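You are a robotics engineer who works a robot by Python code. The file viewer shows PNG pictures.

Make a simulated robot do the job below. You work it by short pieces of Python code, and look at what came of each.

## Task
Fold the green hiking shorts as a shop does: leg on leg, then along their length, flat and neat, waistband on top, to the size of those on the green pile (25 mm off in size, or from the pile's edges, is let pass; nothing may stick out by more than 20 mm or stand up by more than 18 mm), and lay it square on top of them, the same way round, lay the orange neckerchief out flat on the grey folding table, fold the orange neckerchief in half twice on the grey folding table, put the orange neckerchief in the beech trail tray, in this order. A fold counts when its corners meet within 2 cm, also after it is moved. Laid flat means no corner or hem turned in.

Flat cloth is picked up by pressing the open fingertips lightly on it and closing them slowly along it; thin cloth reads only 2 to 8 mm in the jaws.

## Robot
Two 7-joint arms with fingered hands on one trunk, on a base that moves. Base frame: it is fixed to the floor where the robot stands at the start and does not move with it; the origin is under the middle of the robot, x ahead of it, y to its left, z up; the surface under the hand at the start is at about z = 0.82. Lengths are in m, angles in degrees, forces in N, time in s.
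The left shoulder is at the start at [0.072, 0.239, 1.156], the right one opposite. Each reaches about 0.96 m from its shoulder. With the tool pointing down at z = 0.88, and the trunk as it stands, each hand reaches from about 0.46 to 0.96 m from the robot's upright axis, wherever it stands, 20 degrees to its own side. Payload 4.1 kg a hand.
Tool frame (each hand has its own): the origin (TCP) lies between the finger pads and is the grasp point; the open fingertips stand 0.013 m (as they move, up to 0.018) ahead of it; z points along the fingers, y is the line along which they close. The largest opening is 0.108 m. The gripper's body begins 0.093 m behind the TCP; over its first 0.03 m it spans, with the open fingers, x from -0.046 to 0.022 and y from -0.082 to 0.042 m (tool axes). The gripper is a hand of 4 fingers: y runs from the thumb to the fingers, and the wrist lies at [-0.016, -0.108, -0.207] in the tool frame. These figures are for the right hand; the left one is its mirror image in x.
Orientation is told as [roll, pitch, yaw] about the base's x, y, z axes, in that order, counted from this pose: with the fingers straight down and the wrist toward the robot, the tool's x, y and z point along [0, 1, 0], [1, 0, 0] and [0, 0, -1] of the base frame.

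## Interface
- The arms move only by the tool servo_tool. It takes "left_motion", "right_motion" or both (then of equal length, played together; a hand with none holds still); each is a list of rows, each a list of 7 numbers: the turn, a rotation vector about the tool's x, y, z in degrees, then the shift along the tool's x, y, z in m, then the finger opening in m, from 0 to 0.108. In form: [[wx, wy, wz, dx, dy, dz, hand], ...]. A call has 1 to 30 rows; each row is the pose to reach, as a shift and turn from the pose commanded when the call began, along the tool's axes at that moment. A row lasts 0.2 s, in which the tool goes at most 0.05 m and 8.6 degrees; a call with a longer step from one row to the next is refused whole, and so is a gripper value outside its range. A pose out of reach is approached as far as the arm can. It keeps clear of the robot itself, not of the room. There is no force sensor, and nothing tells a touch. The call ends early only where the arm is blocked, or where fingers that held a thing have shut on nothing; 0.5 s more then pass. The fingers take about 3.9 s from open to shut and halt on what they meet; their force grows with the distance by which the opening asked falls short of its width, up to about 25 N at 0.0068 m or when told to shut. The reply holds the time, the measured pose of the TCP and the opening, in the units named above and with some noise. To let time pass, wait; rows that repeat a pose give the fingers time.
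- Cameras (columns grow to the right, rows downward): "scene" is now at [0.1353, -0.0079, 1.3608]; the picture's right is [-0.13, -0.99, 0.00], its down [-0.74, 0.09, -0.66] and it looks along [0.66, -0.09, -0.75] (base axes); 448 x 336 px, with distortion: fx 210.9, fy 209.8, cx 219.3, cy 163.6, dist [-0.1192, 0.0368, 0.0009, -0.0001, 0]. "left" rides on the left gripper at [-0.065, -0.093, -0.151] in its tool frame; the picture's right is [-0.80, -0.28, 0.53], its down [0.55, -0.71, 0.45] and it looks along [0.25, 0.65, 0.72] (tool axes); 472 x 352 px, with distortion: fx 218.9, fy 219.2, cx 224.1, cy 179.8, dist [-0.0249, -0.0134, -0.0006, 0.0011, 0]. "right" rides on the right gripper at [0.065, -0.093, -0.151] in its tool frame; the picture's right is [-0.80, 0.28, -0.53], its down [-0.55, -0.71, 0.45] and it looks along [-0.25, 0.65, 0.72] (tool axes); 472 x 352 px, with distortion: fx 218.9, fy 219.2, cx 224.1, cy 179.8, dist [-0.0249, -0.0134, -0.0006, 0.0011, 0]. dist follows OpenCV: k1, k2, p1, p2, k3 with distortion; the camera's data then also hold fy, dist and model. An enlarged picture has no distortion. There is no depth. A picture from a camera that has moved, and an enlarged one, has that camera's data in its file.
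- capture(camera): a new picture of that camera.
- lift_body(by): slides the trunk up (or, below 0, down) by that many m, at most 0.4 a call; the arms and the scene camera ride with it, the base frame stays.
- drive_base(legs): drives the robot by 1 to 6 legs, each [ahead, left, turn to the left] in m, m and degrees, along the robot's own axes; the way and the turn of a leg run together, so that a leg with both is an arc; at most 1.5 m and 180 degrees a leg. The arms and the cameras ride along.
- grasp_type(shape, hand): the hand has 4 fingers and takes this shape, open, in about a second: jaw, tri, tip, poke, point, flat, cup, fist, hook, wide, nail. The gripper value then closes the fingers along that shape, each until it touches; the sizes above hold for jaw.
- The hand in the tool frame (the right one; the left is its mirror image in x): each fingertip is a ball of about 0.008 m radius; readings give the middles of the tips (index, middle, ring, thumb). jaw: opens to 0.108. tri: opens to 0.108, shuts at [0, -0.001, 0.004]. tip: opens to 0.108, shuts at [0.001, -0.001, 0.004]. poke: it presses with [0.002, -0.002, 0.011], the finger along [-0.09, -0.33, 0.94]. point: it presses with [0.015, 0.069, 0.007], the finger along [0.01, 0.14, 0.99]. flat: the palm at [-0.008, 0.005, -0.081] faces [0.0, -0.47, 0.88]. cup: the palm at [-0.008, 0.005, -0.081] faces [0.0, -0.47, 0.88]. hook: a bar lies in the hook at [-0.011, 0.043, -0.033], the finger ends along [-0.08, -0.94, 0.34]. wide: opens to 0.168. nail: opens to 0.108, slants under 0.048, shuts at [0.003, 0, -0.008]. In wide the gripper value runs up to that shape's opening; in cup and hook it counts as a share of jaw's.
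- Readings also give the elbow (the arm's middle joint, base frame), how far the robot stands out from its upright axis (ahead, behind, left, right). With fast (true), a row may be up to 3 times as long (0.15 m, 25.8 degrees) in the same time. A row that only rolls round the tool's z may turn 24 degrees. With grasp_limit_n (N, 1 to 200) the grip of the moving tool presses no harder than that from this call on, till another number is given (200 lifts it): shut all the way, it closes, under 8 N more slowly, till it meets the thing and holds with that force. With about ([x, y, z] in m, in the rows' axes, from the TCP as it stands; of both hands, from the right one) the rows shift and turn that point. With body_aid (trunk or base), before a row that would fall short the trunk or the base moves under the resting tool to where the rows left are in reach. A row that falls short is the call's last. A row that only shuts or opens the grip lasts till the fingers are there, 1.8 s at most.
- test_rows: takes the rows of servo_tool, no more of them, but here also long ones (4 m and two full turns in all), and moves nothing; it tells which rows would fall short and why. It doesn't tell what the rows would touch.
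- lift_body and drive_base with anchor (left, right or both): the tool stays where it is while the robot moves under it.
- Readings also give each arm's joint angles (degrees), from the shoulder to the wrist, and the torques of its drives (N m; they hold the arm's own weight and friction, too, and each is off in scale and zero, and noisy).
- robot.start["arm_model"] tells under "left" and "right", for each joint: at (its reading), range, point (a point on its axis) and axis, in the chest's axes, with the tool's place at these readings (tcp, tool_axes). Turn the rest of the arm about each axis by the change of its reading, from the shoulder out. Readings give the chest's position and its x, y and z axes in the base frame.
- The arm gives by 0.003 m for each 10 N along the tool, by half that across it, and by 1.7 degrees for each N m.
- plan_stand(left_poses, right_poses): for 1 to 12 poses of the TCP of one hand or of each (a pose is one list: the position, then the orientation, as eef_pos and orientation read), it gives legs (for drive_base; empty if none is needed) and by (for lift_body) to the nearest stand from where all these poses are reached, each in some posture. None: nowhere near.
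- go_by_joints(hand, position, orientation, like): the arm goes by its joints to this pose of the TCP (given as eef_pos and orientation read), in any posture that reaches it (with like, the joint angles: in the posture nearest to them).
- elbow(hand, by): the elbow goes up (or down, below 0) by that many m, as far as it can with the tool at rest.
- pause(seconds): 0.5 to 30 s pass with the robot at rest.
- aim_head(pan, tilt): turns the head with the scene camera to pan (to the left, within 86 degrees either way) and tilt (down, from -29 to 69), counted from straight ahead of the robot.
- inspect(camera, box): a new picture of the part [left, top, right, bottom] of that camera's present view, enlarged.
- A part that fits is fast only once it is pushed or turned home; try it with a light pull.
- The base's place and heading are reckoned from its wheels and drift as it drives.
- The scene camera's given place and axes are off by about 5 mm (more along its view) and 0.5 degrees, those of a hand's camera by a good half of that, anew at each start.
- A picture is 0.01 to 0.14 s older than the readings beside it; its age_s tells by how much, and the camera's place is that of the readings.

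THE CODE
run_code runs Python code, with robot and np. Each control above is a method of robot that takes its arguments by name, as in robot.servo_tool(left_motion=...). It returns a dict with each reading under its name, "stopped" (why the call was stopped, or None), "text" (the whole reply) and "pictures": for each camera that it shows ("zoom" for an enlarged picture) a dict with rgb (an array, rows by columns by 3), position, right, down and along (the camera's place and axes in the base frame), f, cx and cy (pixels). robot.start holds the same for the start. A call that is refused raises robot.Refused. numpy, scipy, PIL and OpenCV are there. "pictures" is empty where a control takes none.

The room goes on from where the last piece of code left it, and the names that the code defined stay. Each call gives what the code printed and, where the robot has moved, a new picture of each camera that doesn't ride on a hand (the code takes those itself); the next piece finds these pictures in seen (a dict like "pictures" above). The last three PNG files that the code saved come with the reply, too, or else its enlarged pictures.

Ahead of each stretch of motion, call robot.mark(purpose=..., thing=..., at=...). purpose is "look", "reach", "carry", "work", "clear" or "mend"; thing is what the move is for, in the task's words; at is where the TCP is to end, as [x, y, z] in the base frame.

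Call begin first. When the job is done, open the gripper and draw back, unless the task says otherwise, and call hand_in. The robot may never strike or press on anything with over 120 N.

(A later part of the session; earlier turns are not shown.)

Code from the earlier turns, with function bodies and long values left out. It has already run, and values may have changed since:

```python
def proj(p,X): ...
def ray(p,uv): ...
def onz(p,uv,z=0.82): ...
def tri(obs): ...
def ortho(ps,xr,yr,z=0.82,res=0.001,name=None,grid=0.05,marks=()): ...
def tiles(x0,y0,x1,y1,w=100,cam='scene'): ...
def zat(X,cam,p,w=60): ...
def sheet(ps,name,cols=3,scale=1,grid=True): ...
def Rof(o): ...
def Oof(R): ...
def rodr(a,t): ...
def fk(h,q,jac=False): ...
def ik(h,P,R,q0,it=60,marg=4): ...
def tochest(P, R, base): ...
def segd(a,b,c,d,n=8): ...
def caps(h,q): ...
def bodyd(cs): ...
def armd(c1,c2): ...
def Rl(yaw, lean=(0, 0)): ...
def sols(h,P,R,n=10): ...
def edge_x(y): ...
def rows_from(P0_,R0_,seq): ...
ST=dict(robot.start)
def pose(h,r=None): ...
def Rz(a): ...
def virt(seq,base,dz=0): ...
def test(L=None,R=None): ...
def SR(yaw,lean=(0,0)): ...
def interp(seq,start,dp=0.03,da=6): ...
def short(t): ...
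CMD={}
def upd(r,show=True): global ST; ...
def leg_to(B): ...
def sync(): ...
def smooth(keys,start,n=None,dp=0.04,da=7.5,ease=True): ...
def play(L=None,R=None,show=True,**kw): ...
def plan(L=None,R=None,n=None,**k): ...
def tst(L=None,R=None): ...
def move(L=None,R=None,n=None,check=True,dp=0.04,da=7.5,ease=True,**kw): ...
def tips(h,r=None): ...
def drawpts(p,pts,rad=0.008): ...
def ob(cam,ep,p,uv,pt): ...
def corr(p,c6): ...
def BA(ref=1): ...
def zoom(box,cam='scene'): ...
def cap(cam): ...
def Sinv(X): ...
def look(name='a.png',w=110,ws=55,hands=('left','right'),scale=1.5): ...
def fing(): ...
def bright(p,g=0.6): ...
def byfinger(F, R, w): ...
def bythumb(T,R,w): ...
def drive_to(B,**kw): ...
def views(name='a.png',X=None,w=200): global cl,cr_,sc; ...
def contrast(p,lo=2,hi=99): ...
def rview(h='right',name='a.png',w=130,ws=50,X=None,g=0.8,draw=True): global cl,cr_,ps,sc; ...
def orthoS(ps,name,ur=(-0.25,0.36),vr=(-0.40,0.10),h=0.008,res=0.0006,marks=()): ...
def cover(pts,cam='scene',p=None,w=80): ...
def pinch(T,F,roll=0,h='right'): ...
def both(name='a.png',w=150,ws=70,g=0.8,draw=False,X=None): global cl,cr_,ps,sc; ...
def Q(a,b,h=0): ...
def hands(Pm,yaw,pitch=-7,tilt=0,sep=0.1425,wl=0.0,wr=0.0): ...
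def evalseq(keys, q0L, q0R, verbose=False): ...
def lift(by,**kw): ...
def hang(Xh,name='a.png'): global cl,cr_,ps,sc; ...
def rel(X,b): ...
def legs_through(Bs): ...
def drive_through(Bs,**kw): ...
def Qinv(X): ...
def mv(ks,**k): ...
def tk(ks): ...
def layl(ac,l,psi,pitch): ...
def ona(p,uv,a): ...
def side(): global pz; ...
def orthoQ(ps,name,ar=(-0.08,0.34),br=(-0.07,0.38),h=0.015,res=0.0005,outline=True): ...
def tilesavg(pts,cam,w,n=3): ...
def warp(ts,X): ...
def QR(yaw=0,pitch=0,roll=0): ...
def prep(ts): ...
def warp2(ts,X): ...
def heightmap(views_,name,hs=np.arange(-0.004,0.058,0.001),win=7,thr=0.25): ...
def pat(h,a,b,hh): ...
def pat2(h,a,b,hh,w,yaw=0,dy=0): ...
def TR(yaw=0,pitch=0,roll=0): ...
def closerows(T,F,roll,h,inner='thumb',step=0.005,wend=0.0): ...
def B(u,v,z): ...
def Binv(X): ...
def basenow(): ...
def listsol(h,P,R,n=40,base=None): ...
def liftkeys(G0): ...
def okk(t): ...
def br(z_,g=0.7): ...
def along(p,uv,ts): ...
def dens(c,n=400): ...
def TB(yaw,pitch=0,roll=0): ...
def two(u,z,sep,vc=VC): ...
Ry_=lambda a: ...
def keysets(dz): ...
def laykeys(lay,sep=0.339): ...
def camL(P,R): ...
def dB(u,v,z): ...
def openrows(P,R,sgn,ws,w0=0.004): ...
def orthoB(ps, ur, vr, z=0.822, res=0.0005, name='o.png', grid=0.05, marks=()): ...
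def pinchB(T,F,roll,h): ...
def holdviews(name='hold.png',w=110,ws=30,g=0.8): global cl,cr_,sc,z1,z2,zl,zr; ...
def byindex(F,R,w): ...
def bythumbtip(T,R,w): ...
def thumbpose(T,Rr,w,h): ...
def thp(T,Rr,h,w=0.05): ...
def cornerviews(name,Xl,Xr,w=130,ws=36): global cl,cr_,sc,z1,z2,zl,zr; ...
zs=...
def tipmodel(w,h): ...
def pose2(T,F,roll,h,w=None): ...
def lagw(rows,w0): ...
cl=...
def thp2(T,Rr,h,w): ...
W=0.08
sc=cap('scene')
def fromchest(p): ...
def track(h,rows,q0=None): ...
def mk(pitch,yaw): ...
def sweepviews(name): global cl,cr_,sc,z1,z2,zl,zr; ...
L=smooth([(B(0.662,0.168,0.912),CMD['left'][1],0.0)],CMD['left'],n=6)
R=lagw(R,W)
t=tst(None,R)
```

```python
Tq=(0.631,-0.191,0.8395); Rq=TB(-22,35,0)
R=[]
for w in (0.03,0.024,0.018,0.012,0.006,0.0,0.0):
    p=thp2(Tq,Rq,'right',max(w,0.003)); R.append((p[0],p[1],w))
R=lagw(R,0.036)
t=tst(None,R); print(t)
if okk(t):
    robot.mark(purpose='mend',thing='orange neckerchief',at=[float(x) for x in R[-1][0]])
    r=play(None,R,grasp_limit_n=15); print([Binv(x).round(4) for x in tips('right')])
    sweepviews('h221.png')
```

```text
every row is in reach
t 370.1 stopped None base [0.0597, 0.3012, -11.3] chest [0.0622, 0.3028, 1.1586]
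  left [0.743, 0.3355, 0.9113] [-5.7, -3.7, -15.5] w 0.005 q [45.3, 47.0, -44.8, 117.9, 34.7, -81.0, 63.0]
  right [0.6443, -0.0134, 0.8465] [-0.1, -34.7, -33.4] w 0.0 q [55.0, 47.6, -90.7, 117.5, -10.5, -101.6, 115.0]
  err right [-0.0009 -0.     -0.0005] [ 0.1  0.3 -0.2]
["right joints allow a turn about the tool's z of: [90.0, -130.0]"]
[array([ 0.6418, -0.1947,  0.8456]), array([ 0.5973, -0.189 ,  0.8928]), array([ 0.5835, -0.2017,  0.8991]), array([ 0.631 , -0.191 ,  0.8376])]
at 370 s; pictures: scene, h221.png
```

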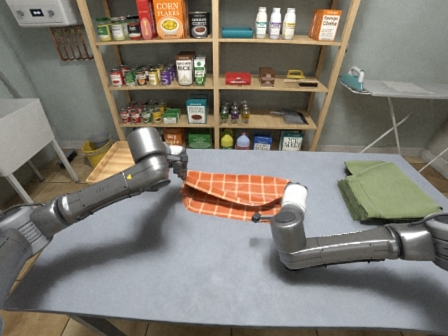

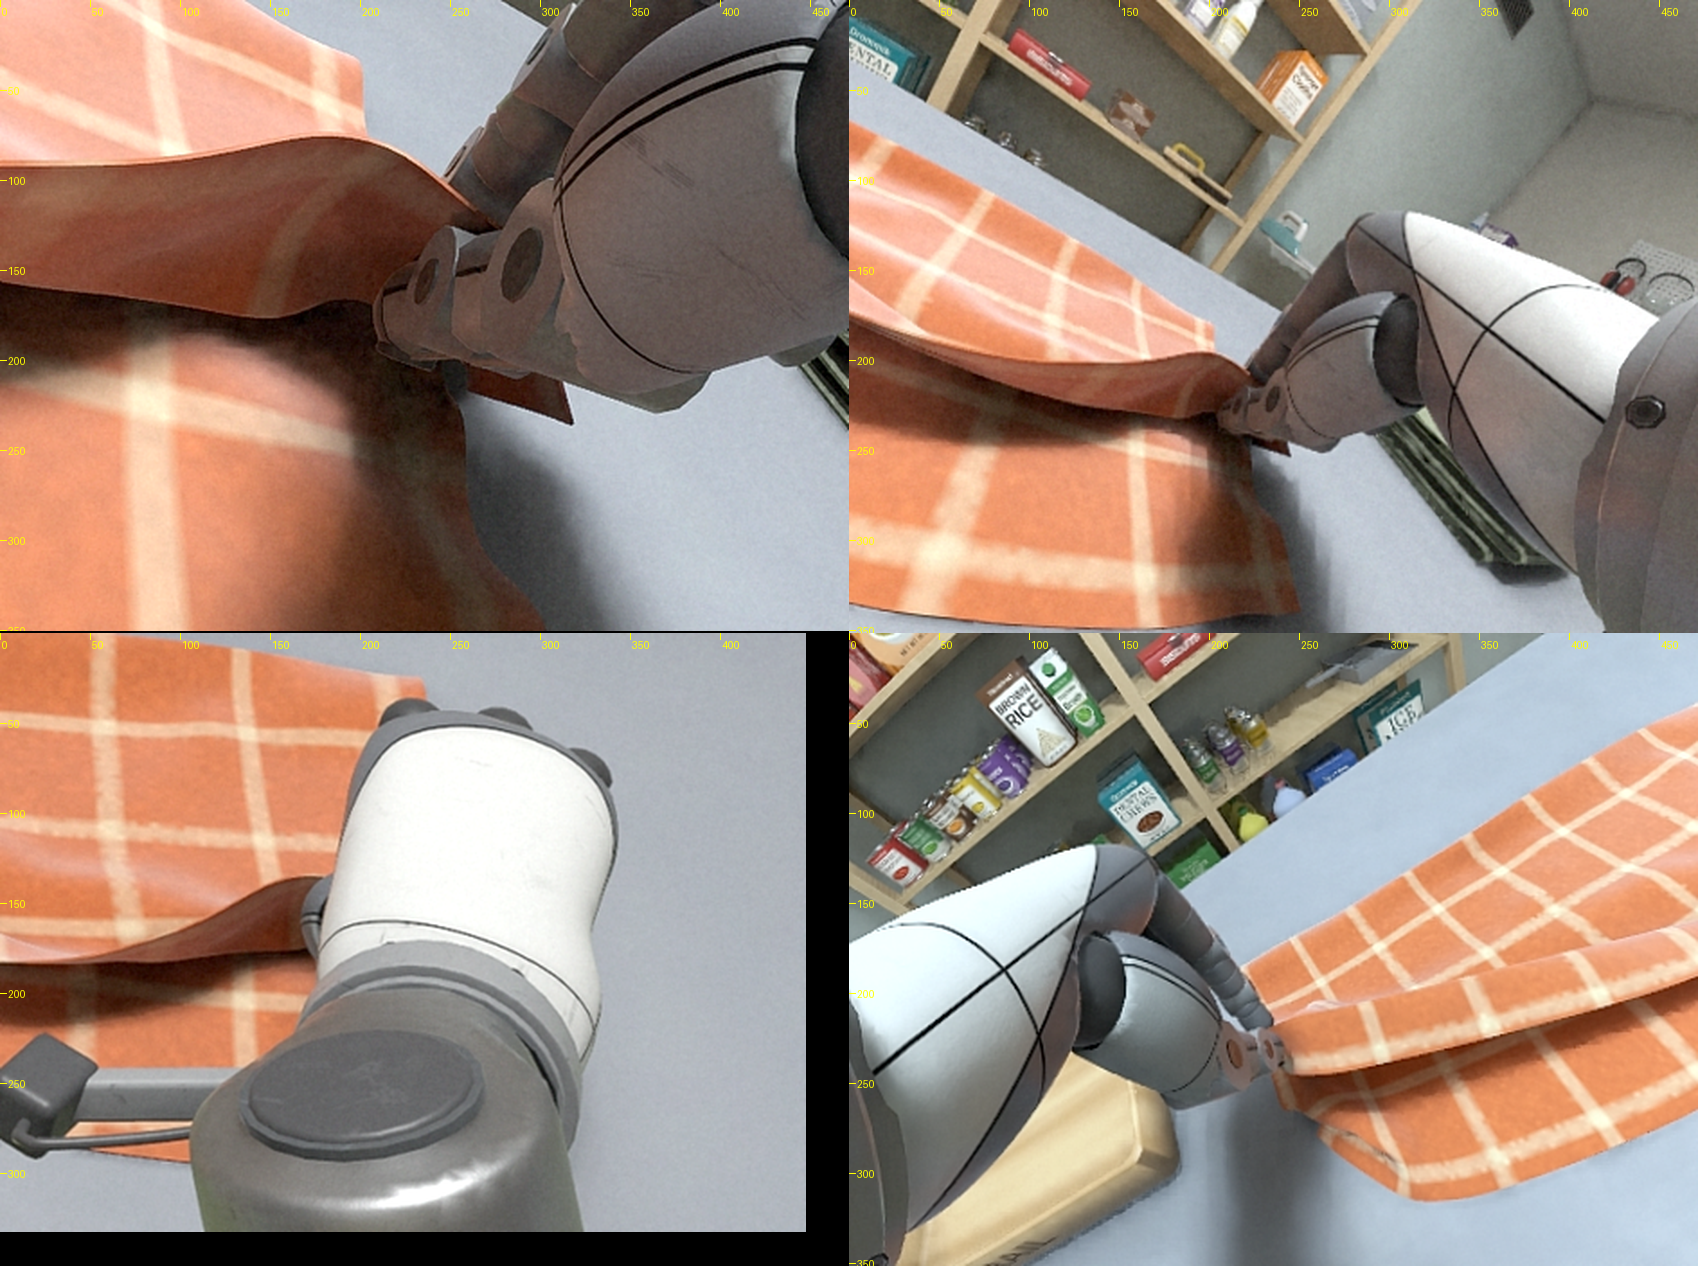

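```python
RLh=CMD['left'][1]
kl=[(B(0.70,0.18,0.942),RLh,0.0),(B(0.745,0.187,0.975),RLh,0.0)]
kr=[(B(0.665,-0.184,0.925),TB(-12,22,2),0.0),(B(0.735,-0.178,0.995),TB(-2,4,5),0.0)]
L=smooth(kl,CMD['left'],n=10); R=smooth(kr,CMD['right'],n=10)
t=tst(L,R); print(t)
if okk(t):
    robot.mark(purpose='mend',thing='orange neckerchief',at=[float(x) for x in R[-1][0]])
    r=play(L,R); holdviews('h222.png',w=130,ws=36)
    z=zoom([150,120,330,255],'scene'); sheet([br(z,0.85)],'s222.png',1,2.6)
```

```text
every row is in reach
t 373.3 stopped None base [0.0597, 0.3012, -11.3] chest [0.063, 0.3025, 1.1595]
  left [0.8283, 0.3387, 0.9739] [-5.7, -3.7, -15.5] w 0.005 q [56.1, 46.2, -42.6, 102.7, 44.4, -78.2, 54.1]
  right [0.7449, -0.0178, 0.9942] [5.0, -4.0, -13.4] w 0.0 q [76.9, 58.9, -74.1, 108.0, 51.2, -66.3, 78.5]
  err left [ 0.0014  0.0001 -0.0011] [ 0.2 -0.2 -0.1]
  err right [-0.0007 -0.0004 -0.0008] [ 0.   0.  -0.1]
["left joints allow a turn about the tool's z of: [120.0, -140.0]", "right joints allow a turn about the tool's z of: [150.0, -140.0]"]
at 374 s; pictures: scene, h222.png, s222.png
```

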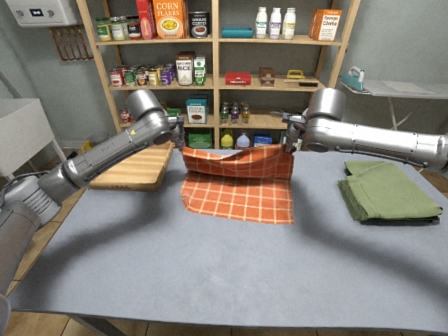

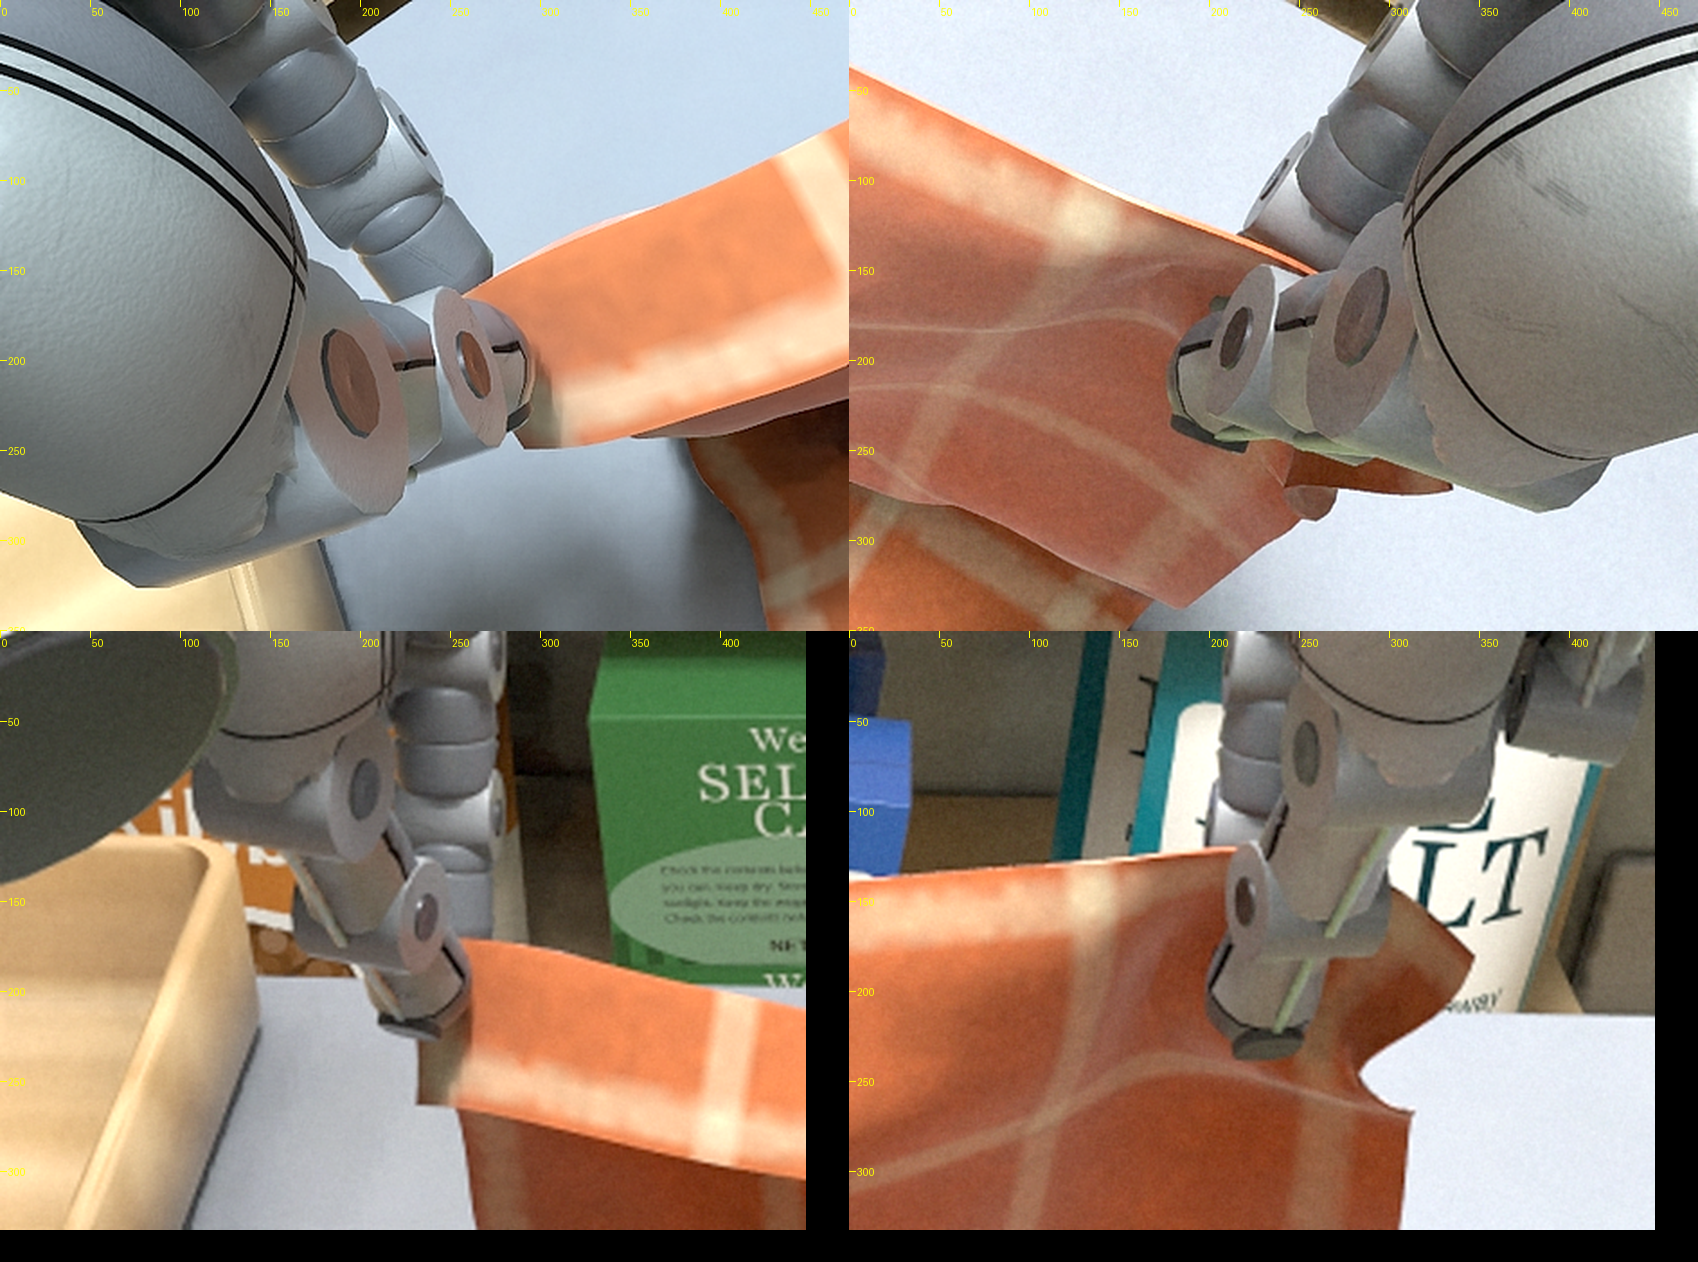

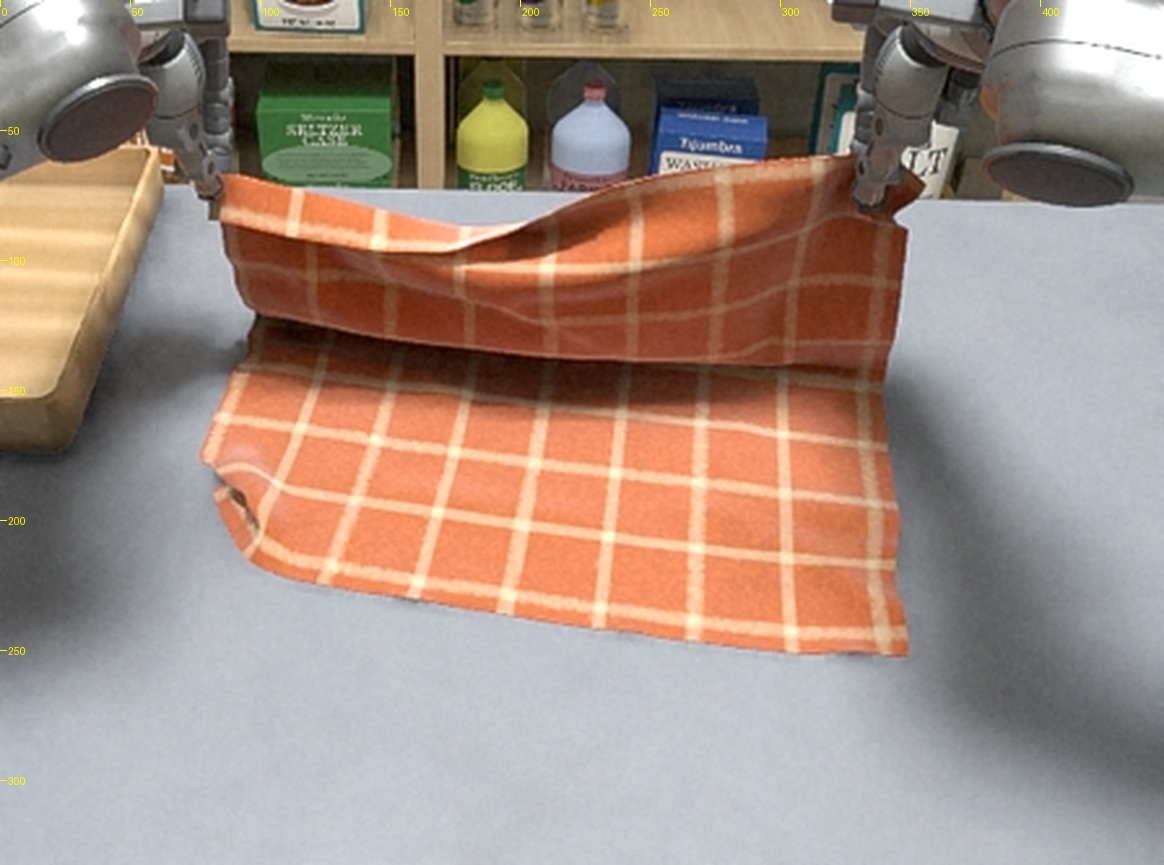

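```python
kl=[(B(0.715,0.19,1.04),RLh,0.0),(B(0.655,0.192,1.125),RLh,0.0)]
kr=[(B(0.70,-0.179,1.065),TB(0,2,6),0.0),(B(0.64,-0.179,1.15),TB(2,0,8),0.0)]
L=smooth(kl,CMD['left'],n=9); R=smooth(kr,CMD['right'],n=9)
t=tst(L,R); print(t)
if okk(t):
    robot.mark(purpose='mend',thing='orange neckerchief',at=[float(x) for x in R[-1][0]])
    r=play(L,R); holdviews('h223.png',w=130,ws=36)
    z=zoom([125,85,345,250],'scene'); zA=zat(B(0.63,0.16,0.835),'scene',sc,w=45); sheet([br(z,0.85),br(zA,0.8)],'s223.png',2,2.0)
```

```text
every row is in reach
t 375.8 stopped None base [0.0597, 0.3012, -11.3] chest [0.0618, 0.3026, 1.1595]
  left [0.7407, 0.3613, 1.1245] [-5.7, -3.8, -15.4] w 0.005 q [64.3, 54.2, -32.5, 119.3, 59.3, -96.4, 61.4]
  right [0.6517, -0.0, 1.1493] [8.0, 0.1, -9.3] w 0.0 q [90.0, 70.6, -65.1, 119.9, 76.7, -75.5, 73.8]
  err left [ 0.0011  0.0002 -0.0005] [ 0.1 -0.3  0. ]
  err right [-0.0005 -0.0003 -0.0007] [ 0.   0.1 -0. ]
["left joints allow a turn about the tool's z of: [210.0, -150.0]", "right joints allow a turn about the tool's z of: [150.0, -160.0]"]
at 377 s; pictures: scene, h223.png, s223.png
```

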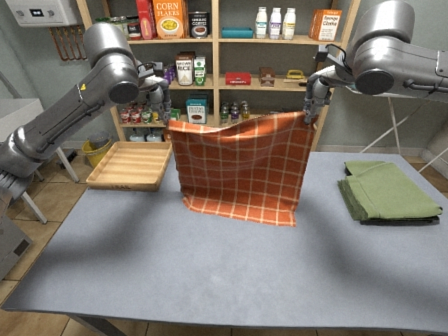

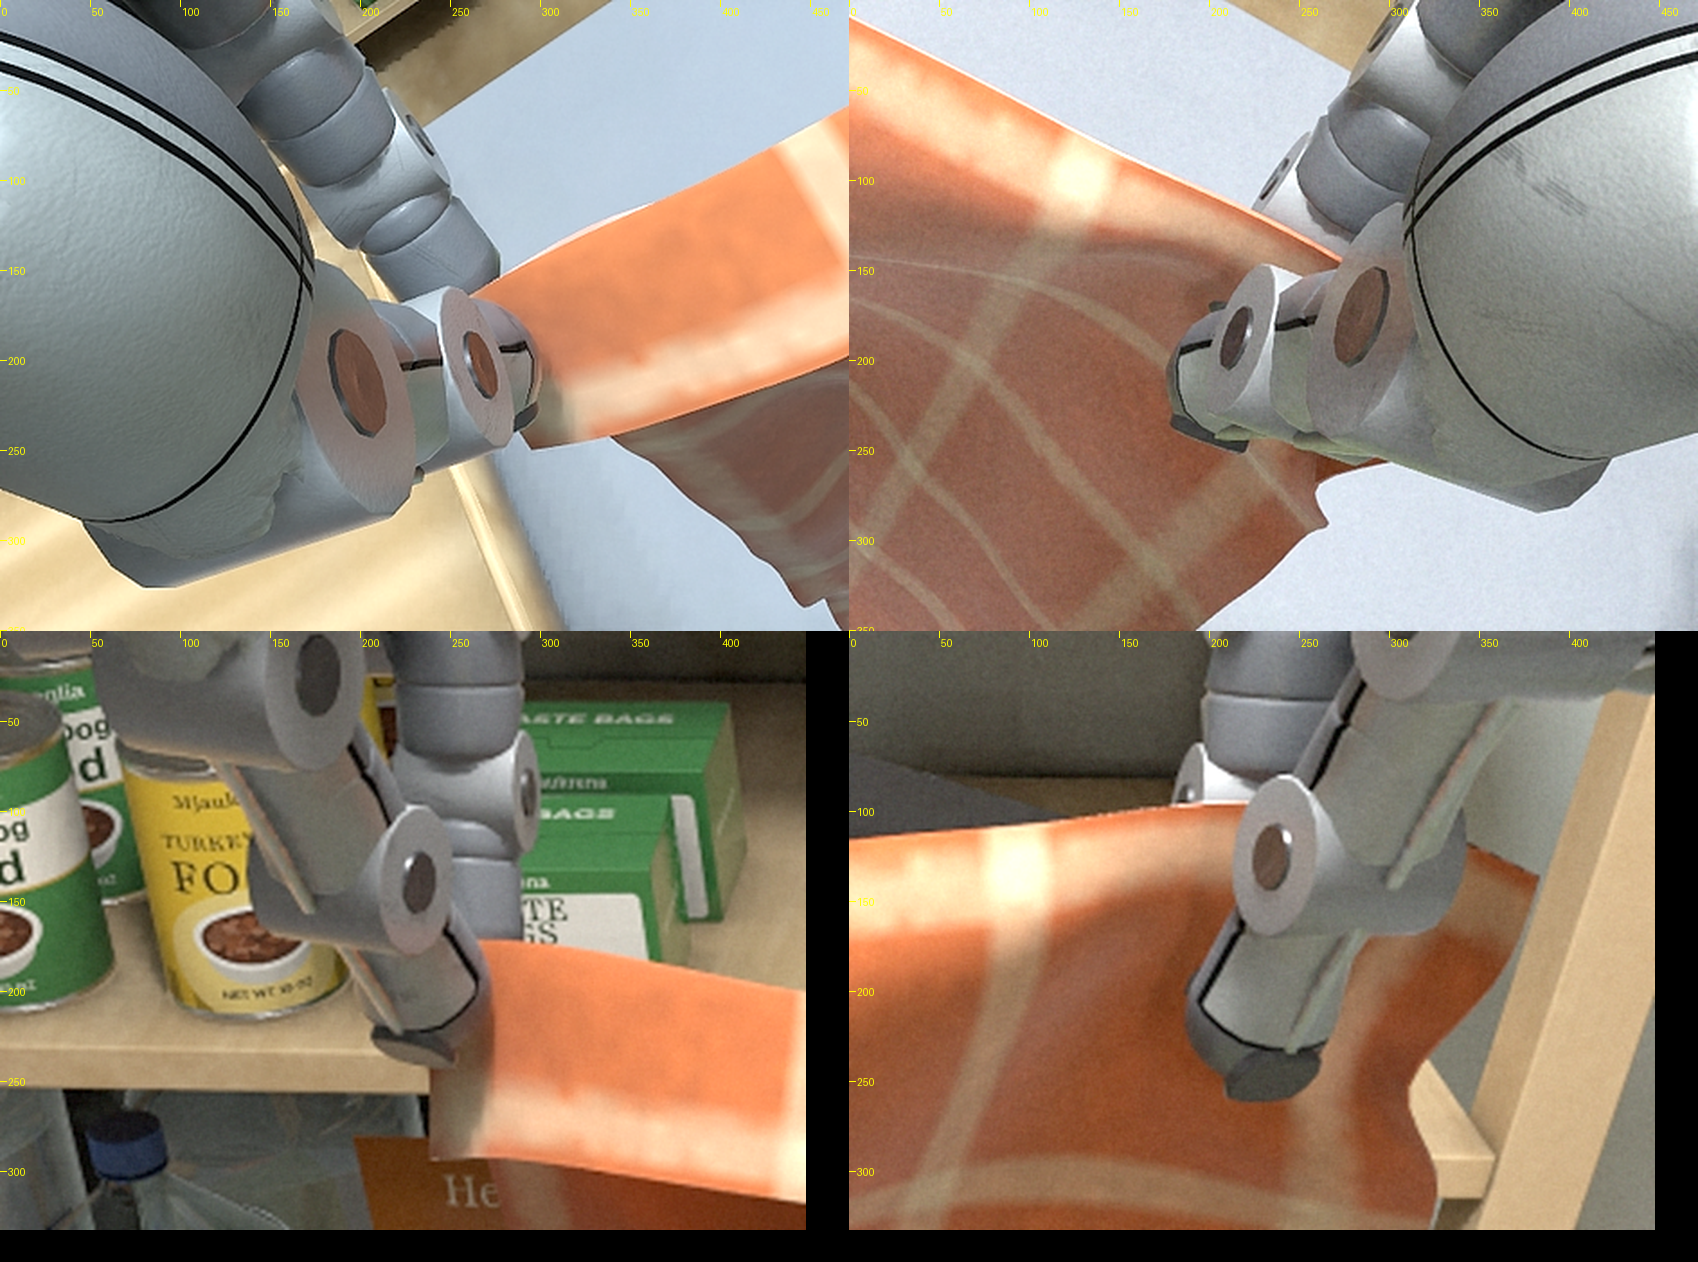

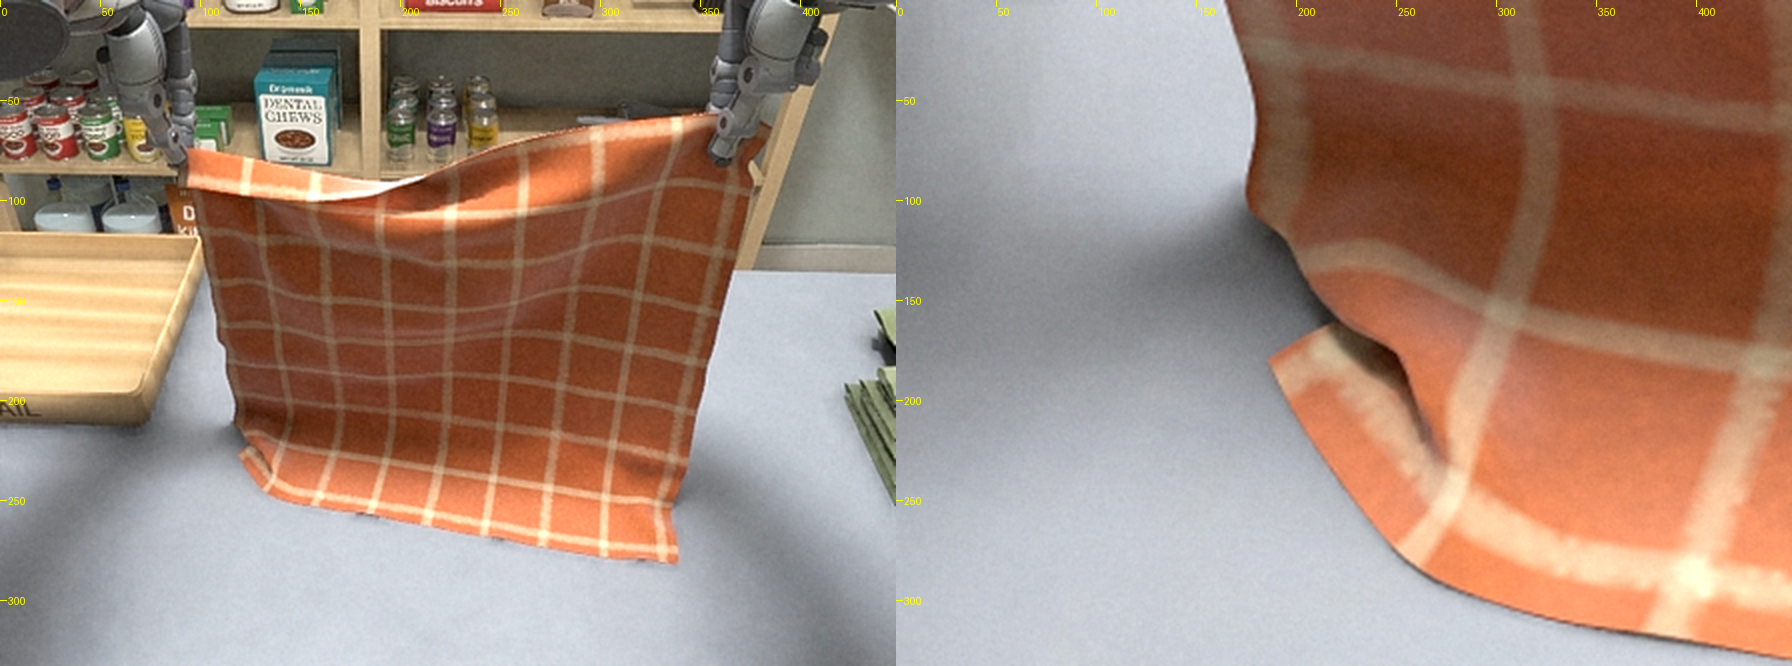

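```python
L=smooth([(B(0.665,0.192,1.168),RLh,0.0)],CMD['left'],n=4); R=smooth([(B(0.655,-0.179,1.18),TB(2,0,8),0.0)],CMD['right'],n=4)
t=tst(L,R); print(t)
if okk(t):
    robot.mark(purpose='mend',thing='orange neckerchief',at=[float(x) for x in R[-1][0]])
    r=play(L,R); sc=cap('scene')
    z=zoom([115,75,345,248],'scene'); zA=zat(B(0.64,0.16,0.84),'scene',sc,w=45); z1=zat(pose('left')[0],'scene',sc,w=36); zB=zat(B(0.62,-0.17,0.84),'scene',sc,w=45)
    sheet([br(z,0.85),br(zA,0.75),br(z1,0.8),br(zB,0.75)],'s224.png',2,1.9)
```

```text
every row is in reach
t 378.6 stopped None base [0.0597, 0.3012, -11.3] chest [0.0624, 0.3025, 1.1594]
  left [0.7497, 0.359, 1.1668] [-5.7, -3.7, -15.5] w 0.005 q [69.7, 53.7, -31.5, 114.9, 62.7, -98.8, 59.6]
  right [0.6669, -0.0034, 1.1794] [7.9, 0.2, -9.4] w 0.0 q [92.8, 68.8, -63.9, 114.7, 79.7, -77.5, 70.3]
  err left [ 0.0003 -0.0002 -0.0012] [ 0.2 -0.2 -0.1]
  err right [-0.     -0.0007 -0.0006] [-0.1  0.2 -0.1]
["left joints allow a turn about the tool's z of: [140.0, -150.0]", "right joints allow a turn about the tool's z of: [140.0, -140.0]"]
at 379 s; pictures: scene, s224.png
```

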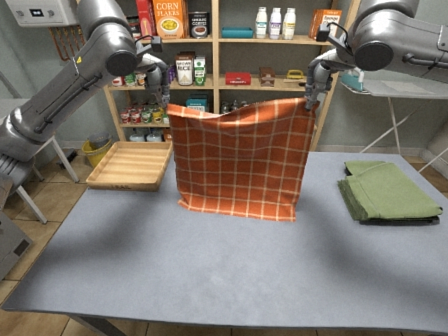

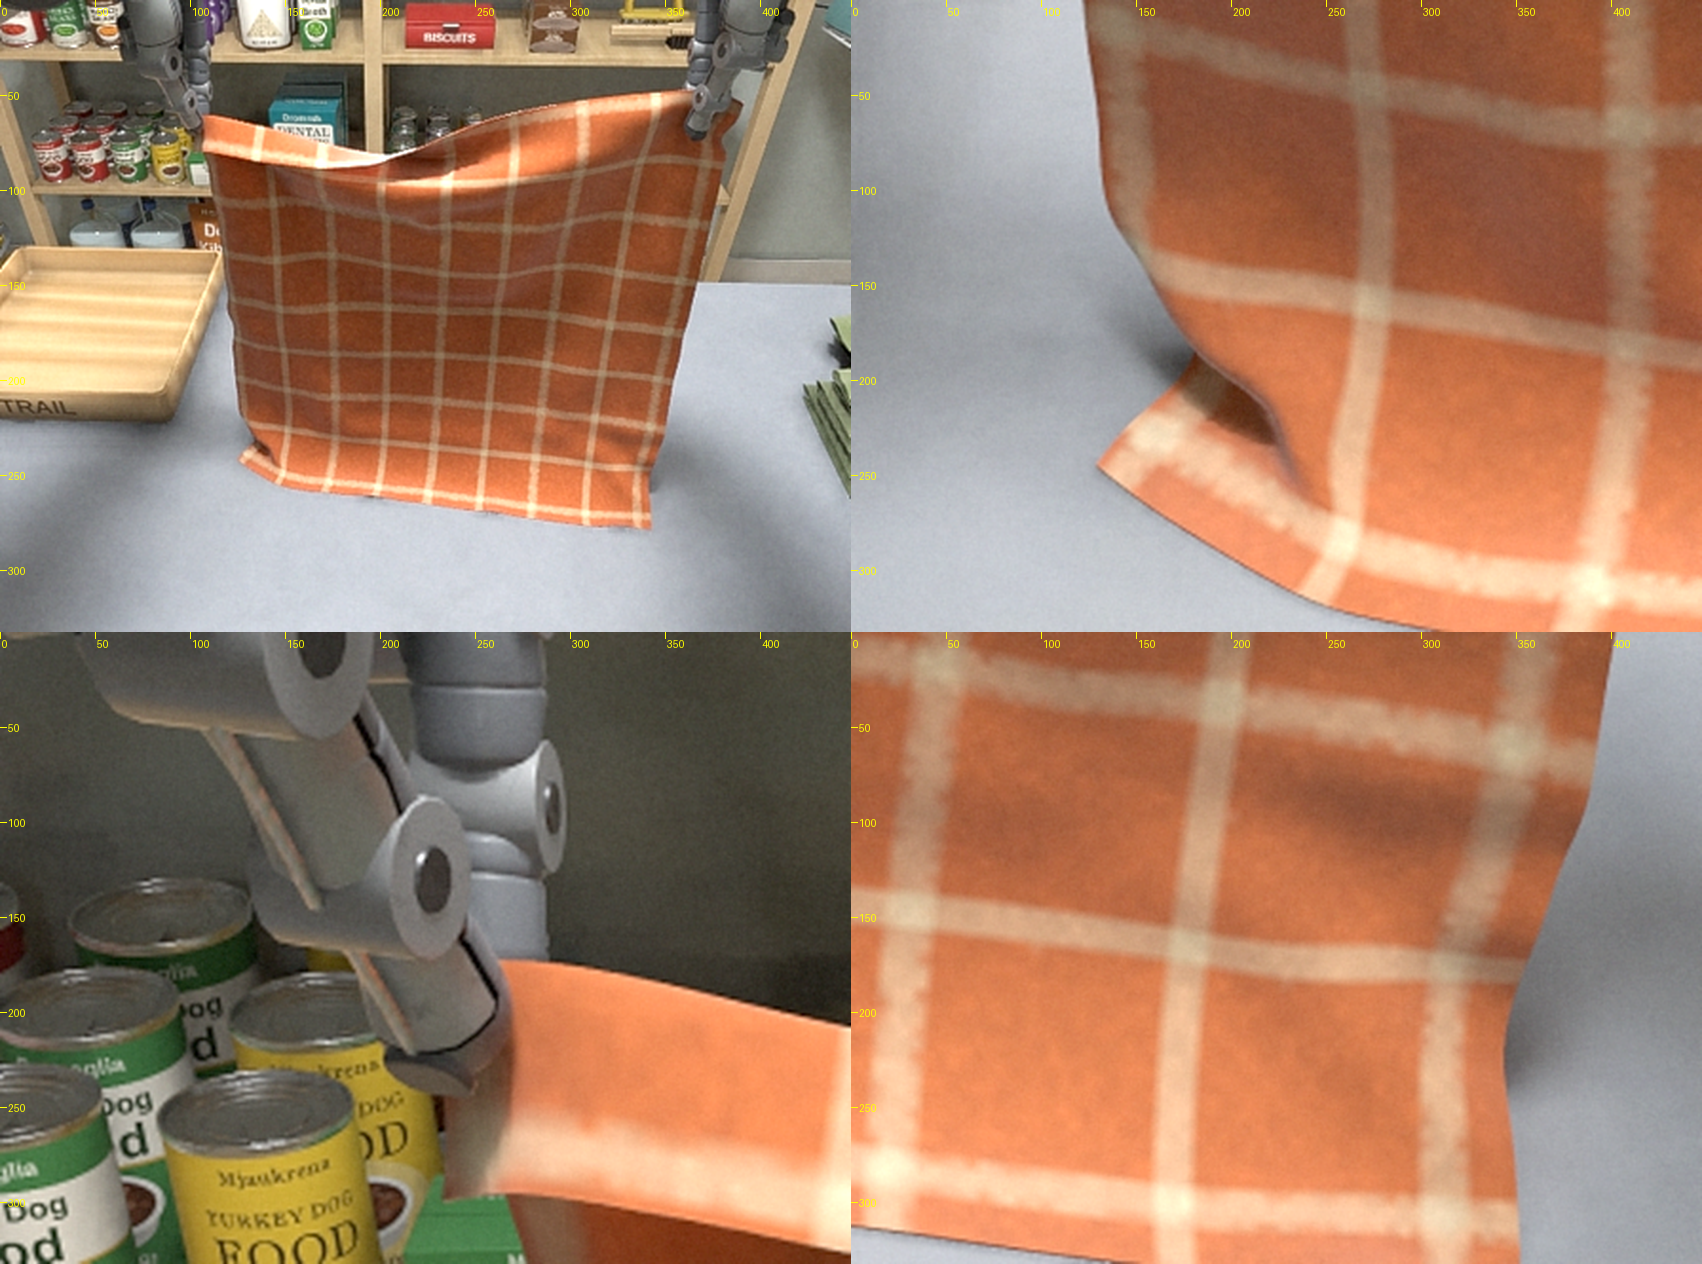

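```python
L=smooth([(B(0.668,0.192,1.193),RLh,0.0)],CMD['left'],n=3); R=smooth([(B(0.66,-0.179,1.203),TB(2,0,8),0.0)],CMD['right'],n=3)
t=tst(L,R); print(t)
if okk(t):
    robot.mark(purpose='mend',thing='orange neckerchief',at=[float(x) for x in R[-1][0]])
    r=play(L,R); sc=cap('scene')
    z=zoom([115,70,345,243],'scene'); zA=zat(B(0.64,0.16,0.84),'scene',sc,w=45); z1=zat(pose('left')[0],'scene',sc,w=36); zB=zat(B(0.62,-0.17,0.84),'scene',sc,w=45)
    sheet([br(z,0.85),br(zA,0.75),br(z1,0.8),br(zB,0.75)],'s225.png',2,1.9)
```

```text
every row is in reach
t 380.4 stopped None base [0.0597, 0.3012, -11.3] chest [0.0626, 0.3025, 1.1573]
  left [0.7535, 0.3584, 1.1917] [-5.7, -3.7, -15.4] w 0.005 q [73.5, 54.1, -32.0, 112.2, 65.0, -99.4, 58.9]
  right [0.6722, -0.0044, 1.2021] [7.9, 0.2, -9.4] w 0.0 q [95.0, 67.9, -63.0, 111.5, 82.0, -79.3, 68.1]
  err left [ 0.0011 -0.0002 -0.0013] [ 0.2 -0.2  0. ]
  err right [ 0.0004 -0.0007 -0.0009] [-0.1  0.2 -0.1]
["left joints allow a turn about the tool's z of: [130.0, -150.0]", "right joints allow a turn about the tool's z of: [130.0, -130.0]"]
at 381 s; pictures: scene, s225.png
```

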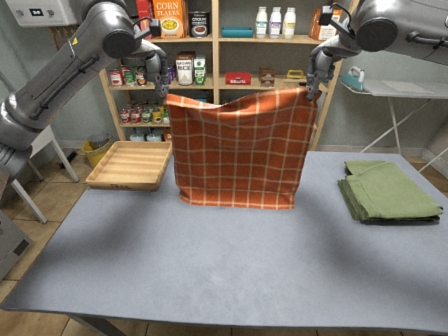

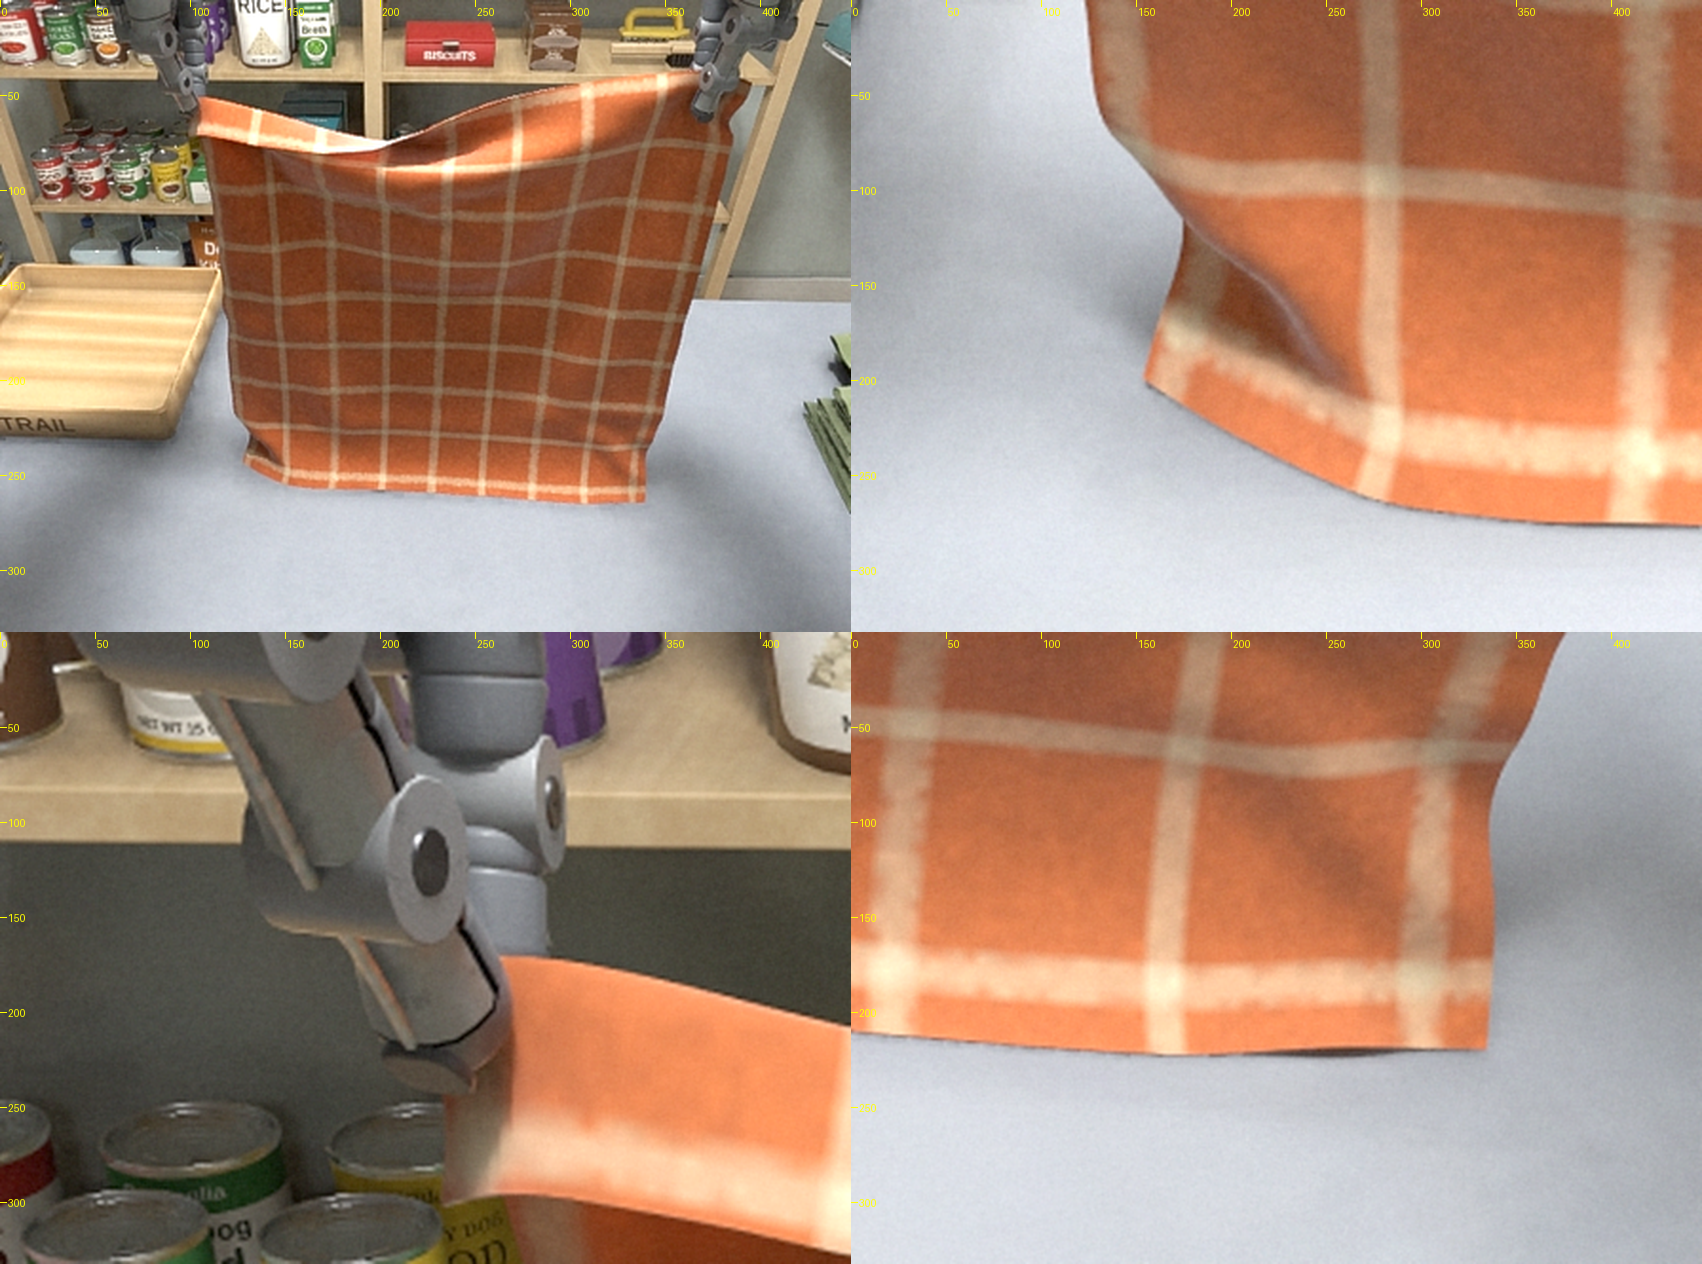

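```python
kl=[(B(0.72,0.194,1.148),RLh,0.0),(B(0.785,0.195,1.075),RLh,0.0),(B(0.838,0.195,0.998),RLh,0.0)]
kr=[(B(0.72,-0.181,1.17),TB(2,2,7),0.0),(B(0.787,-0.182,1.103),TB(0,4,6),0.0),(B(0.84,-0.182,1.027),TB(0,5,5),0.0)]
L=smooth(kl,CMD['left'],n=12); R=smooth(kr,CMD['right'],n=12)
t=tst(L,R); print(t)
def foldviews(name):
    global sc,zs
    sc=cap('scene'); zs=[zoom([165,150,245,210],'scene'),zoom([230,155,310,215],'scene')]
    orthoB(zs,(0.55,0.90),(-0.27,0.27),z=0.8215,res=0.0004,name='o'+name)
    z=zoom([160,115,320,235],'scene'); z1=zat(pose('left')[0],'scene',sc,w=30)
    sheet([br(z,0.85),br(z1,0.8)],'s'+name,2,2.0)
if okk(t):
    robot.mark(purpose='work',thing='orange neckerchief',at=[float(x) for x in R[-1][0]])
    r=play(L,R); foldviews('226.png')
```

```text
every row is in reach
t 384.1 stopped None base [0.0597, 0.3012, -11.3] chest [0.0634, 0.3024, 1.1582]
  left [0.9207, 0.3283, 0.998] [-5.7, -3.7, -15.5] w 0.005 q [66.1, 39.6, -43.4, 78.9, 48.9, -72.1, 42.0]
  right [0.8474, -0.0425, 1.0259] [5.1, -4.9, -11.3] w 0.0 q [82.5, 49.1, -73.0, 82.2, 60.5, -59.7, 60.3]
  err left [0.001  0.0001 0.    ] [ 0.2 -0.2 -0.1]
  err right [-0.0004 -0.0006 -0.0011] [0.1 0.1 0. ]
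["left joints allow a turn about the tool's z of: [60.0, -90.0]", "right joints allow a turn about the tool's z of: [80.0, -70.0]"]
at 385 s; pictures: scene, o226.png, s226.png
```

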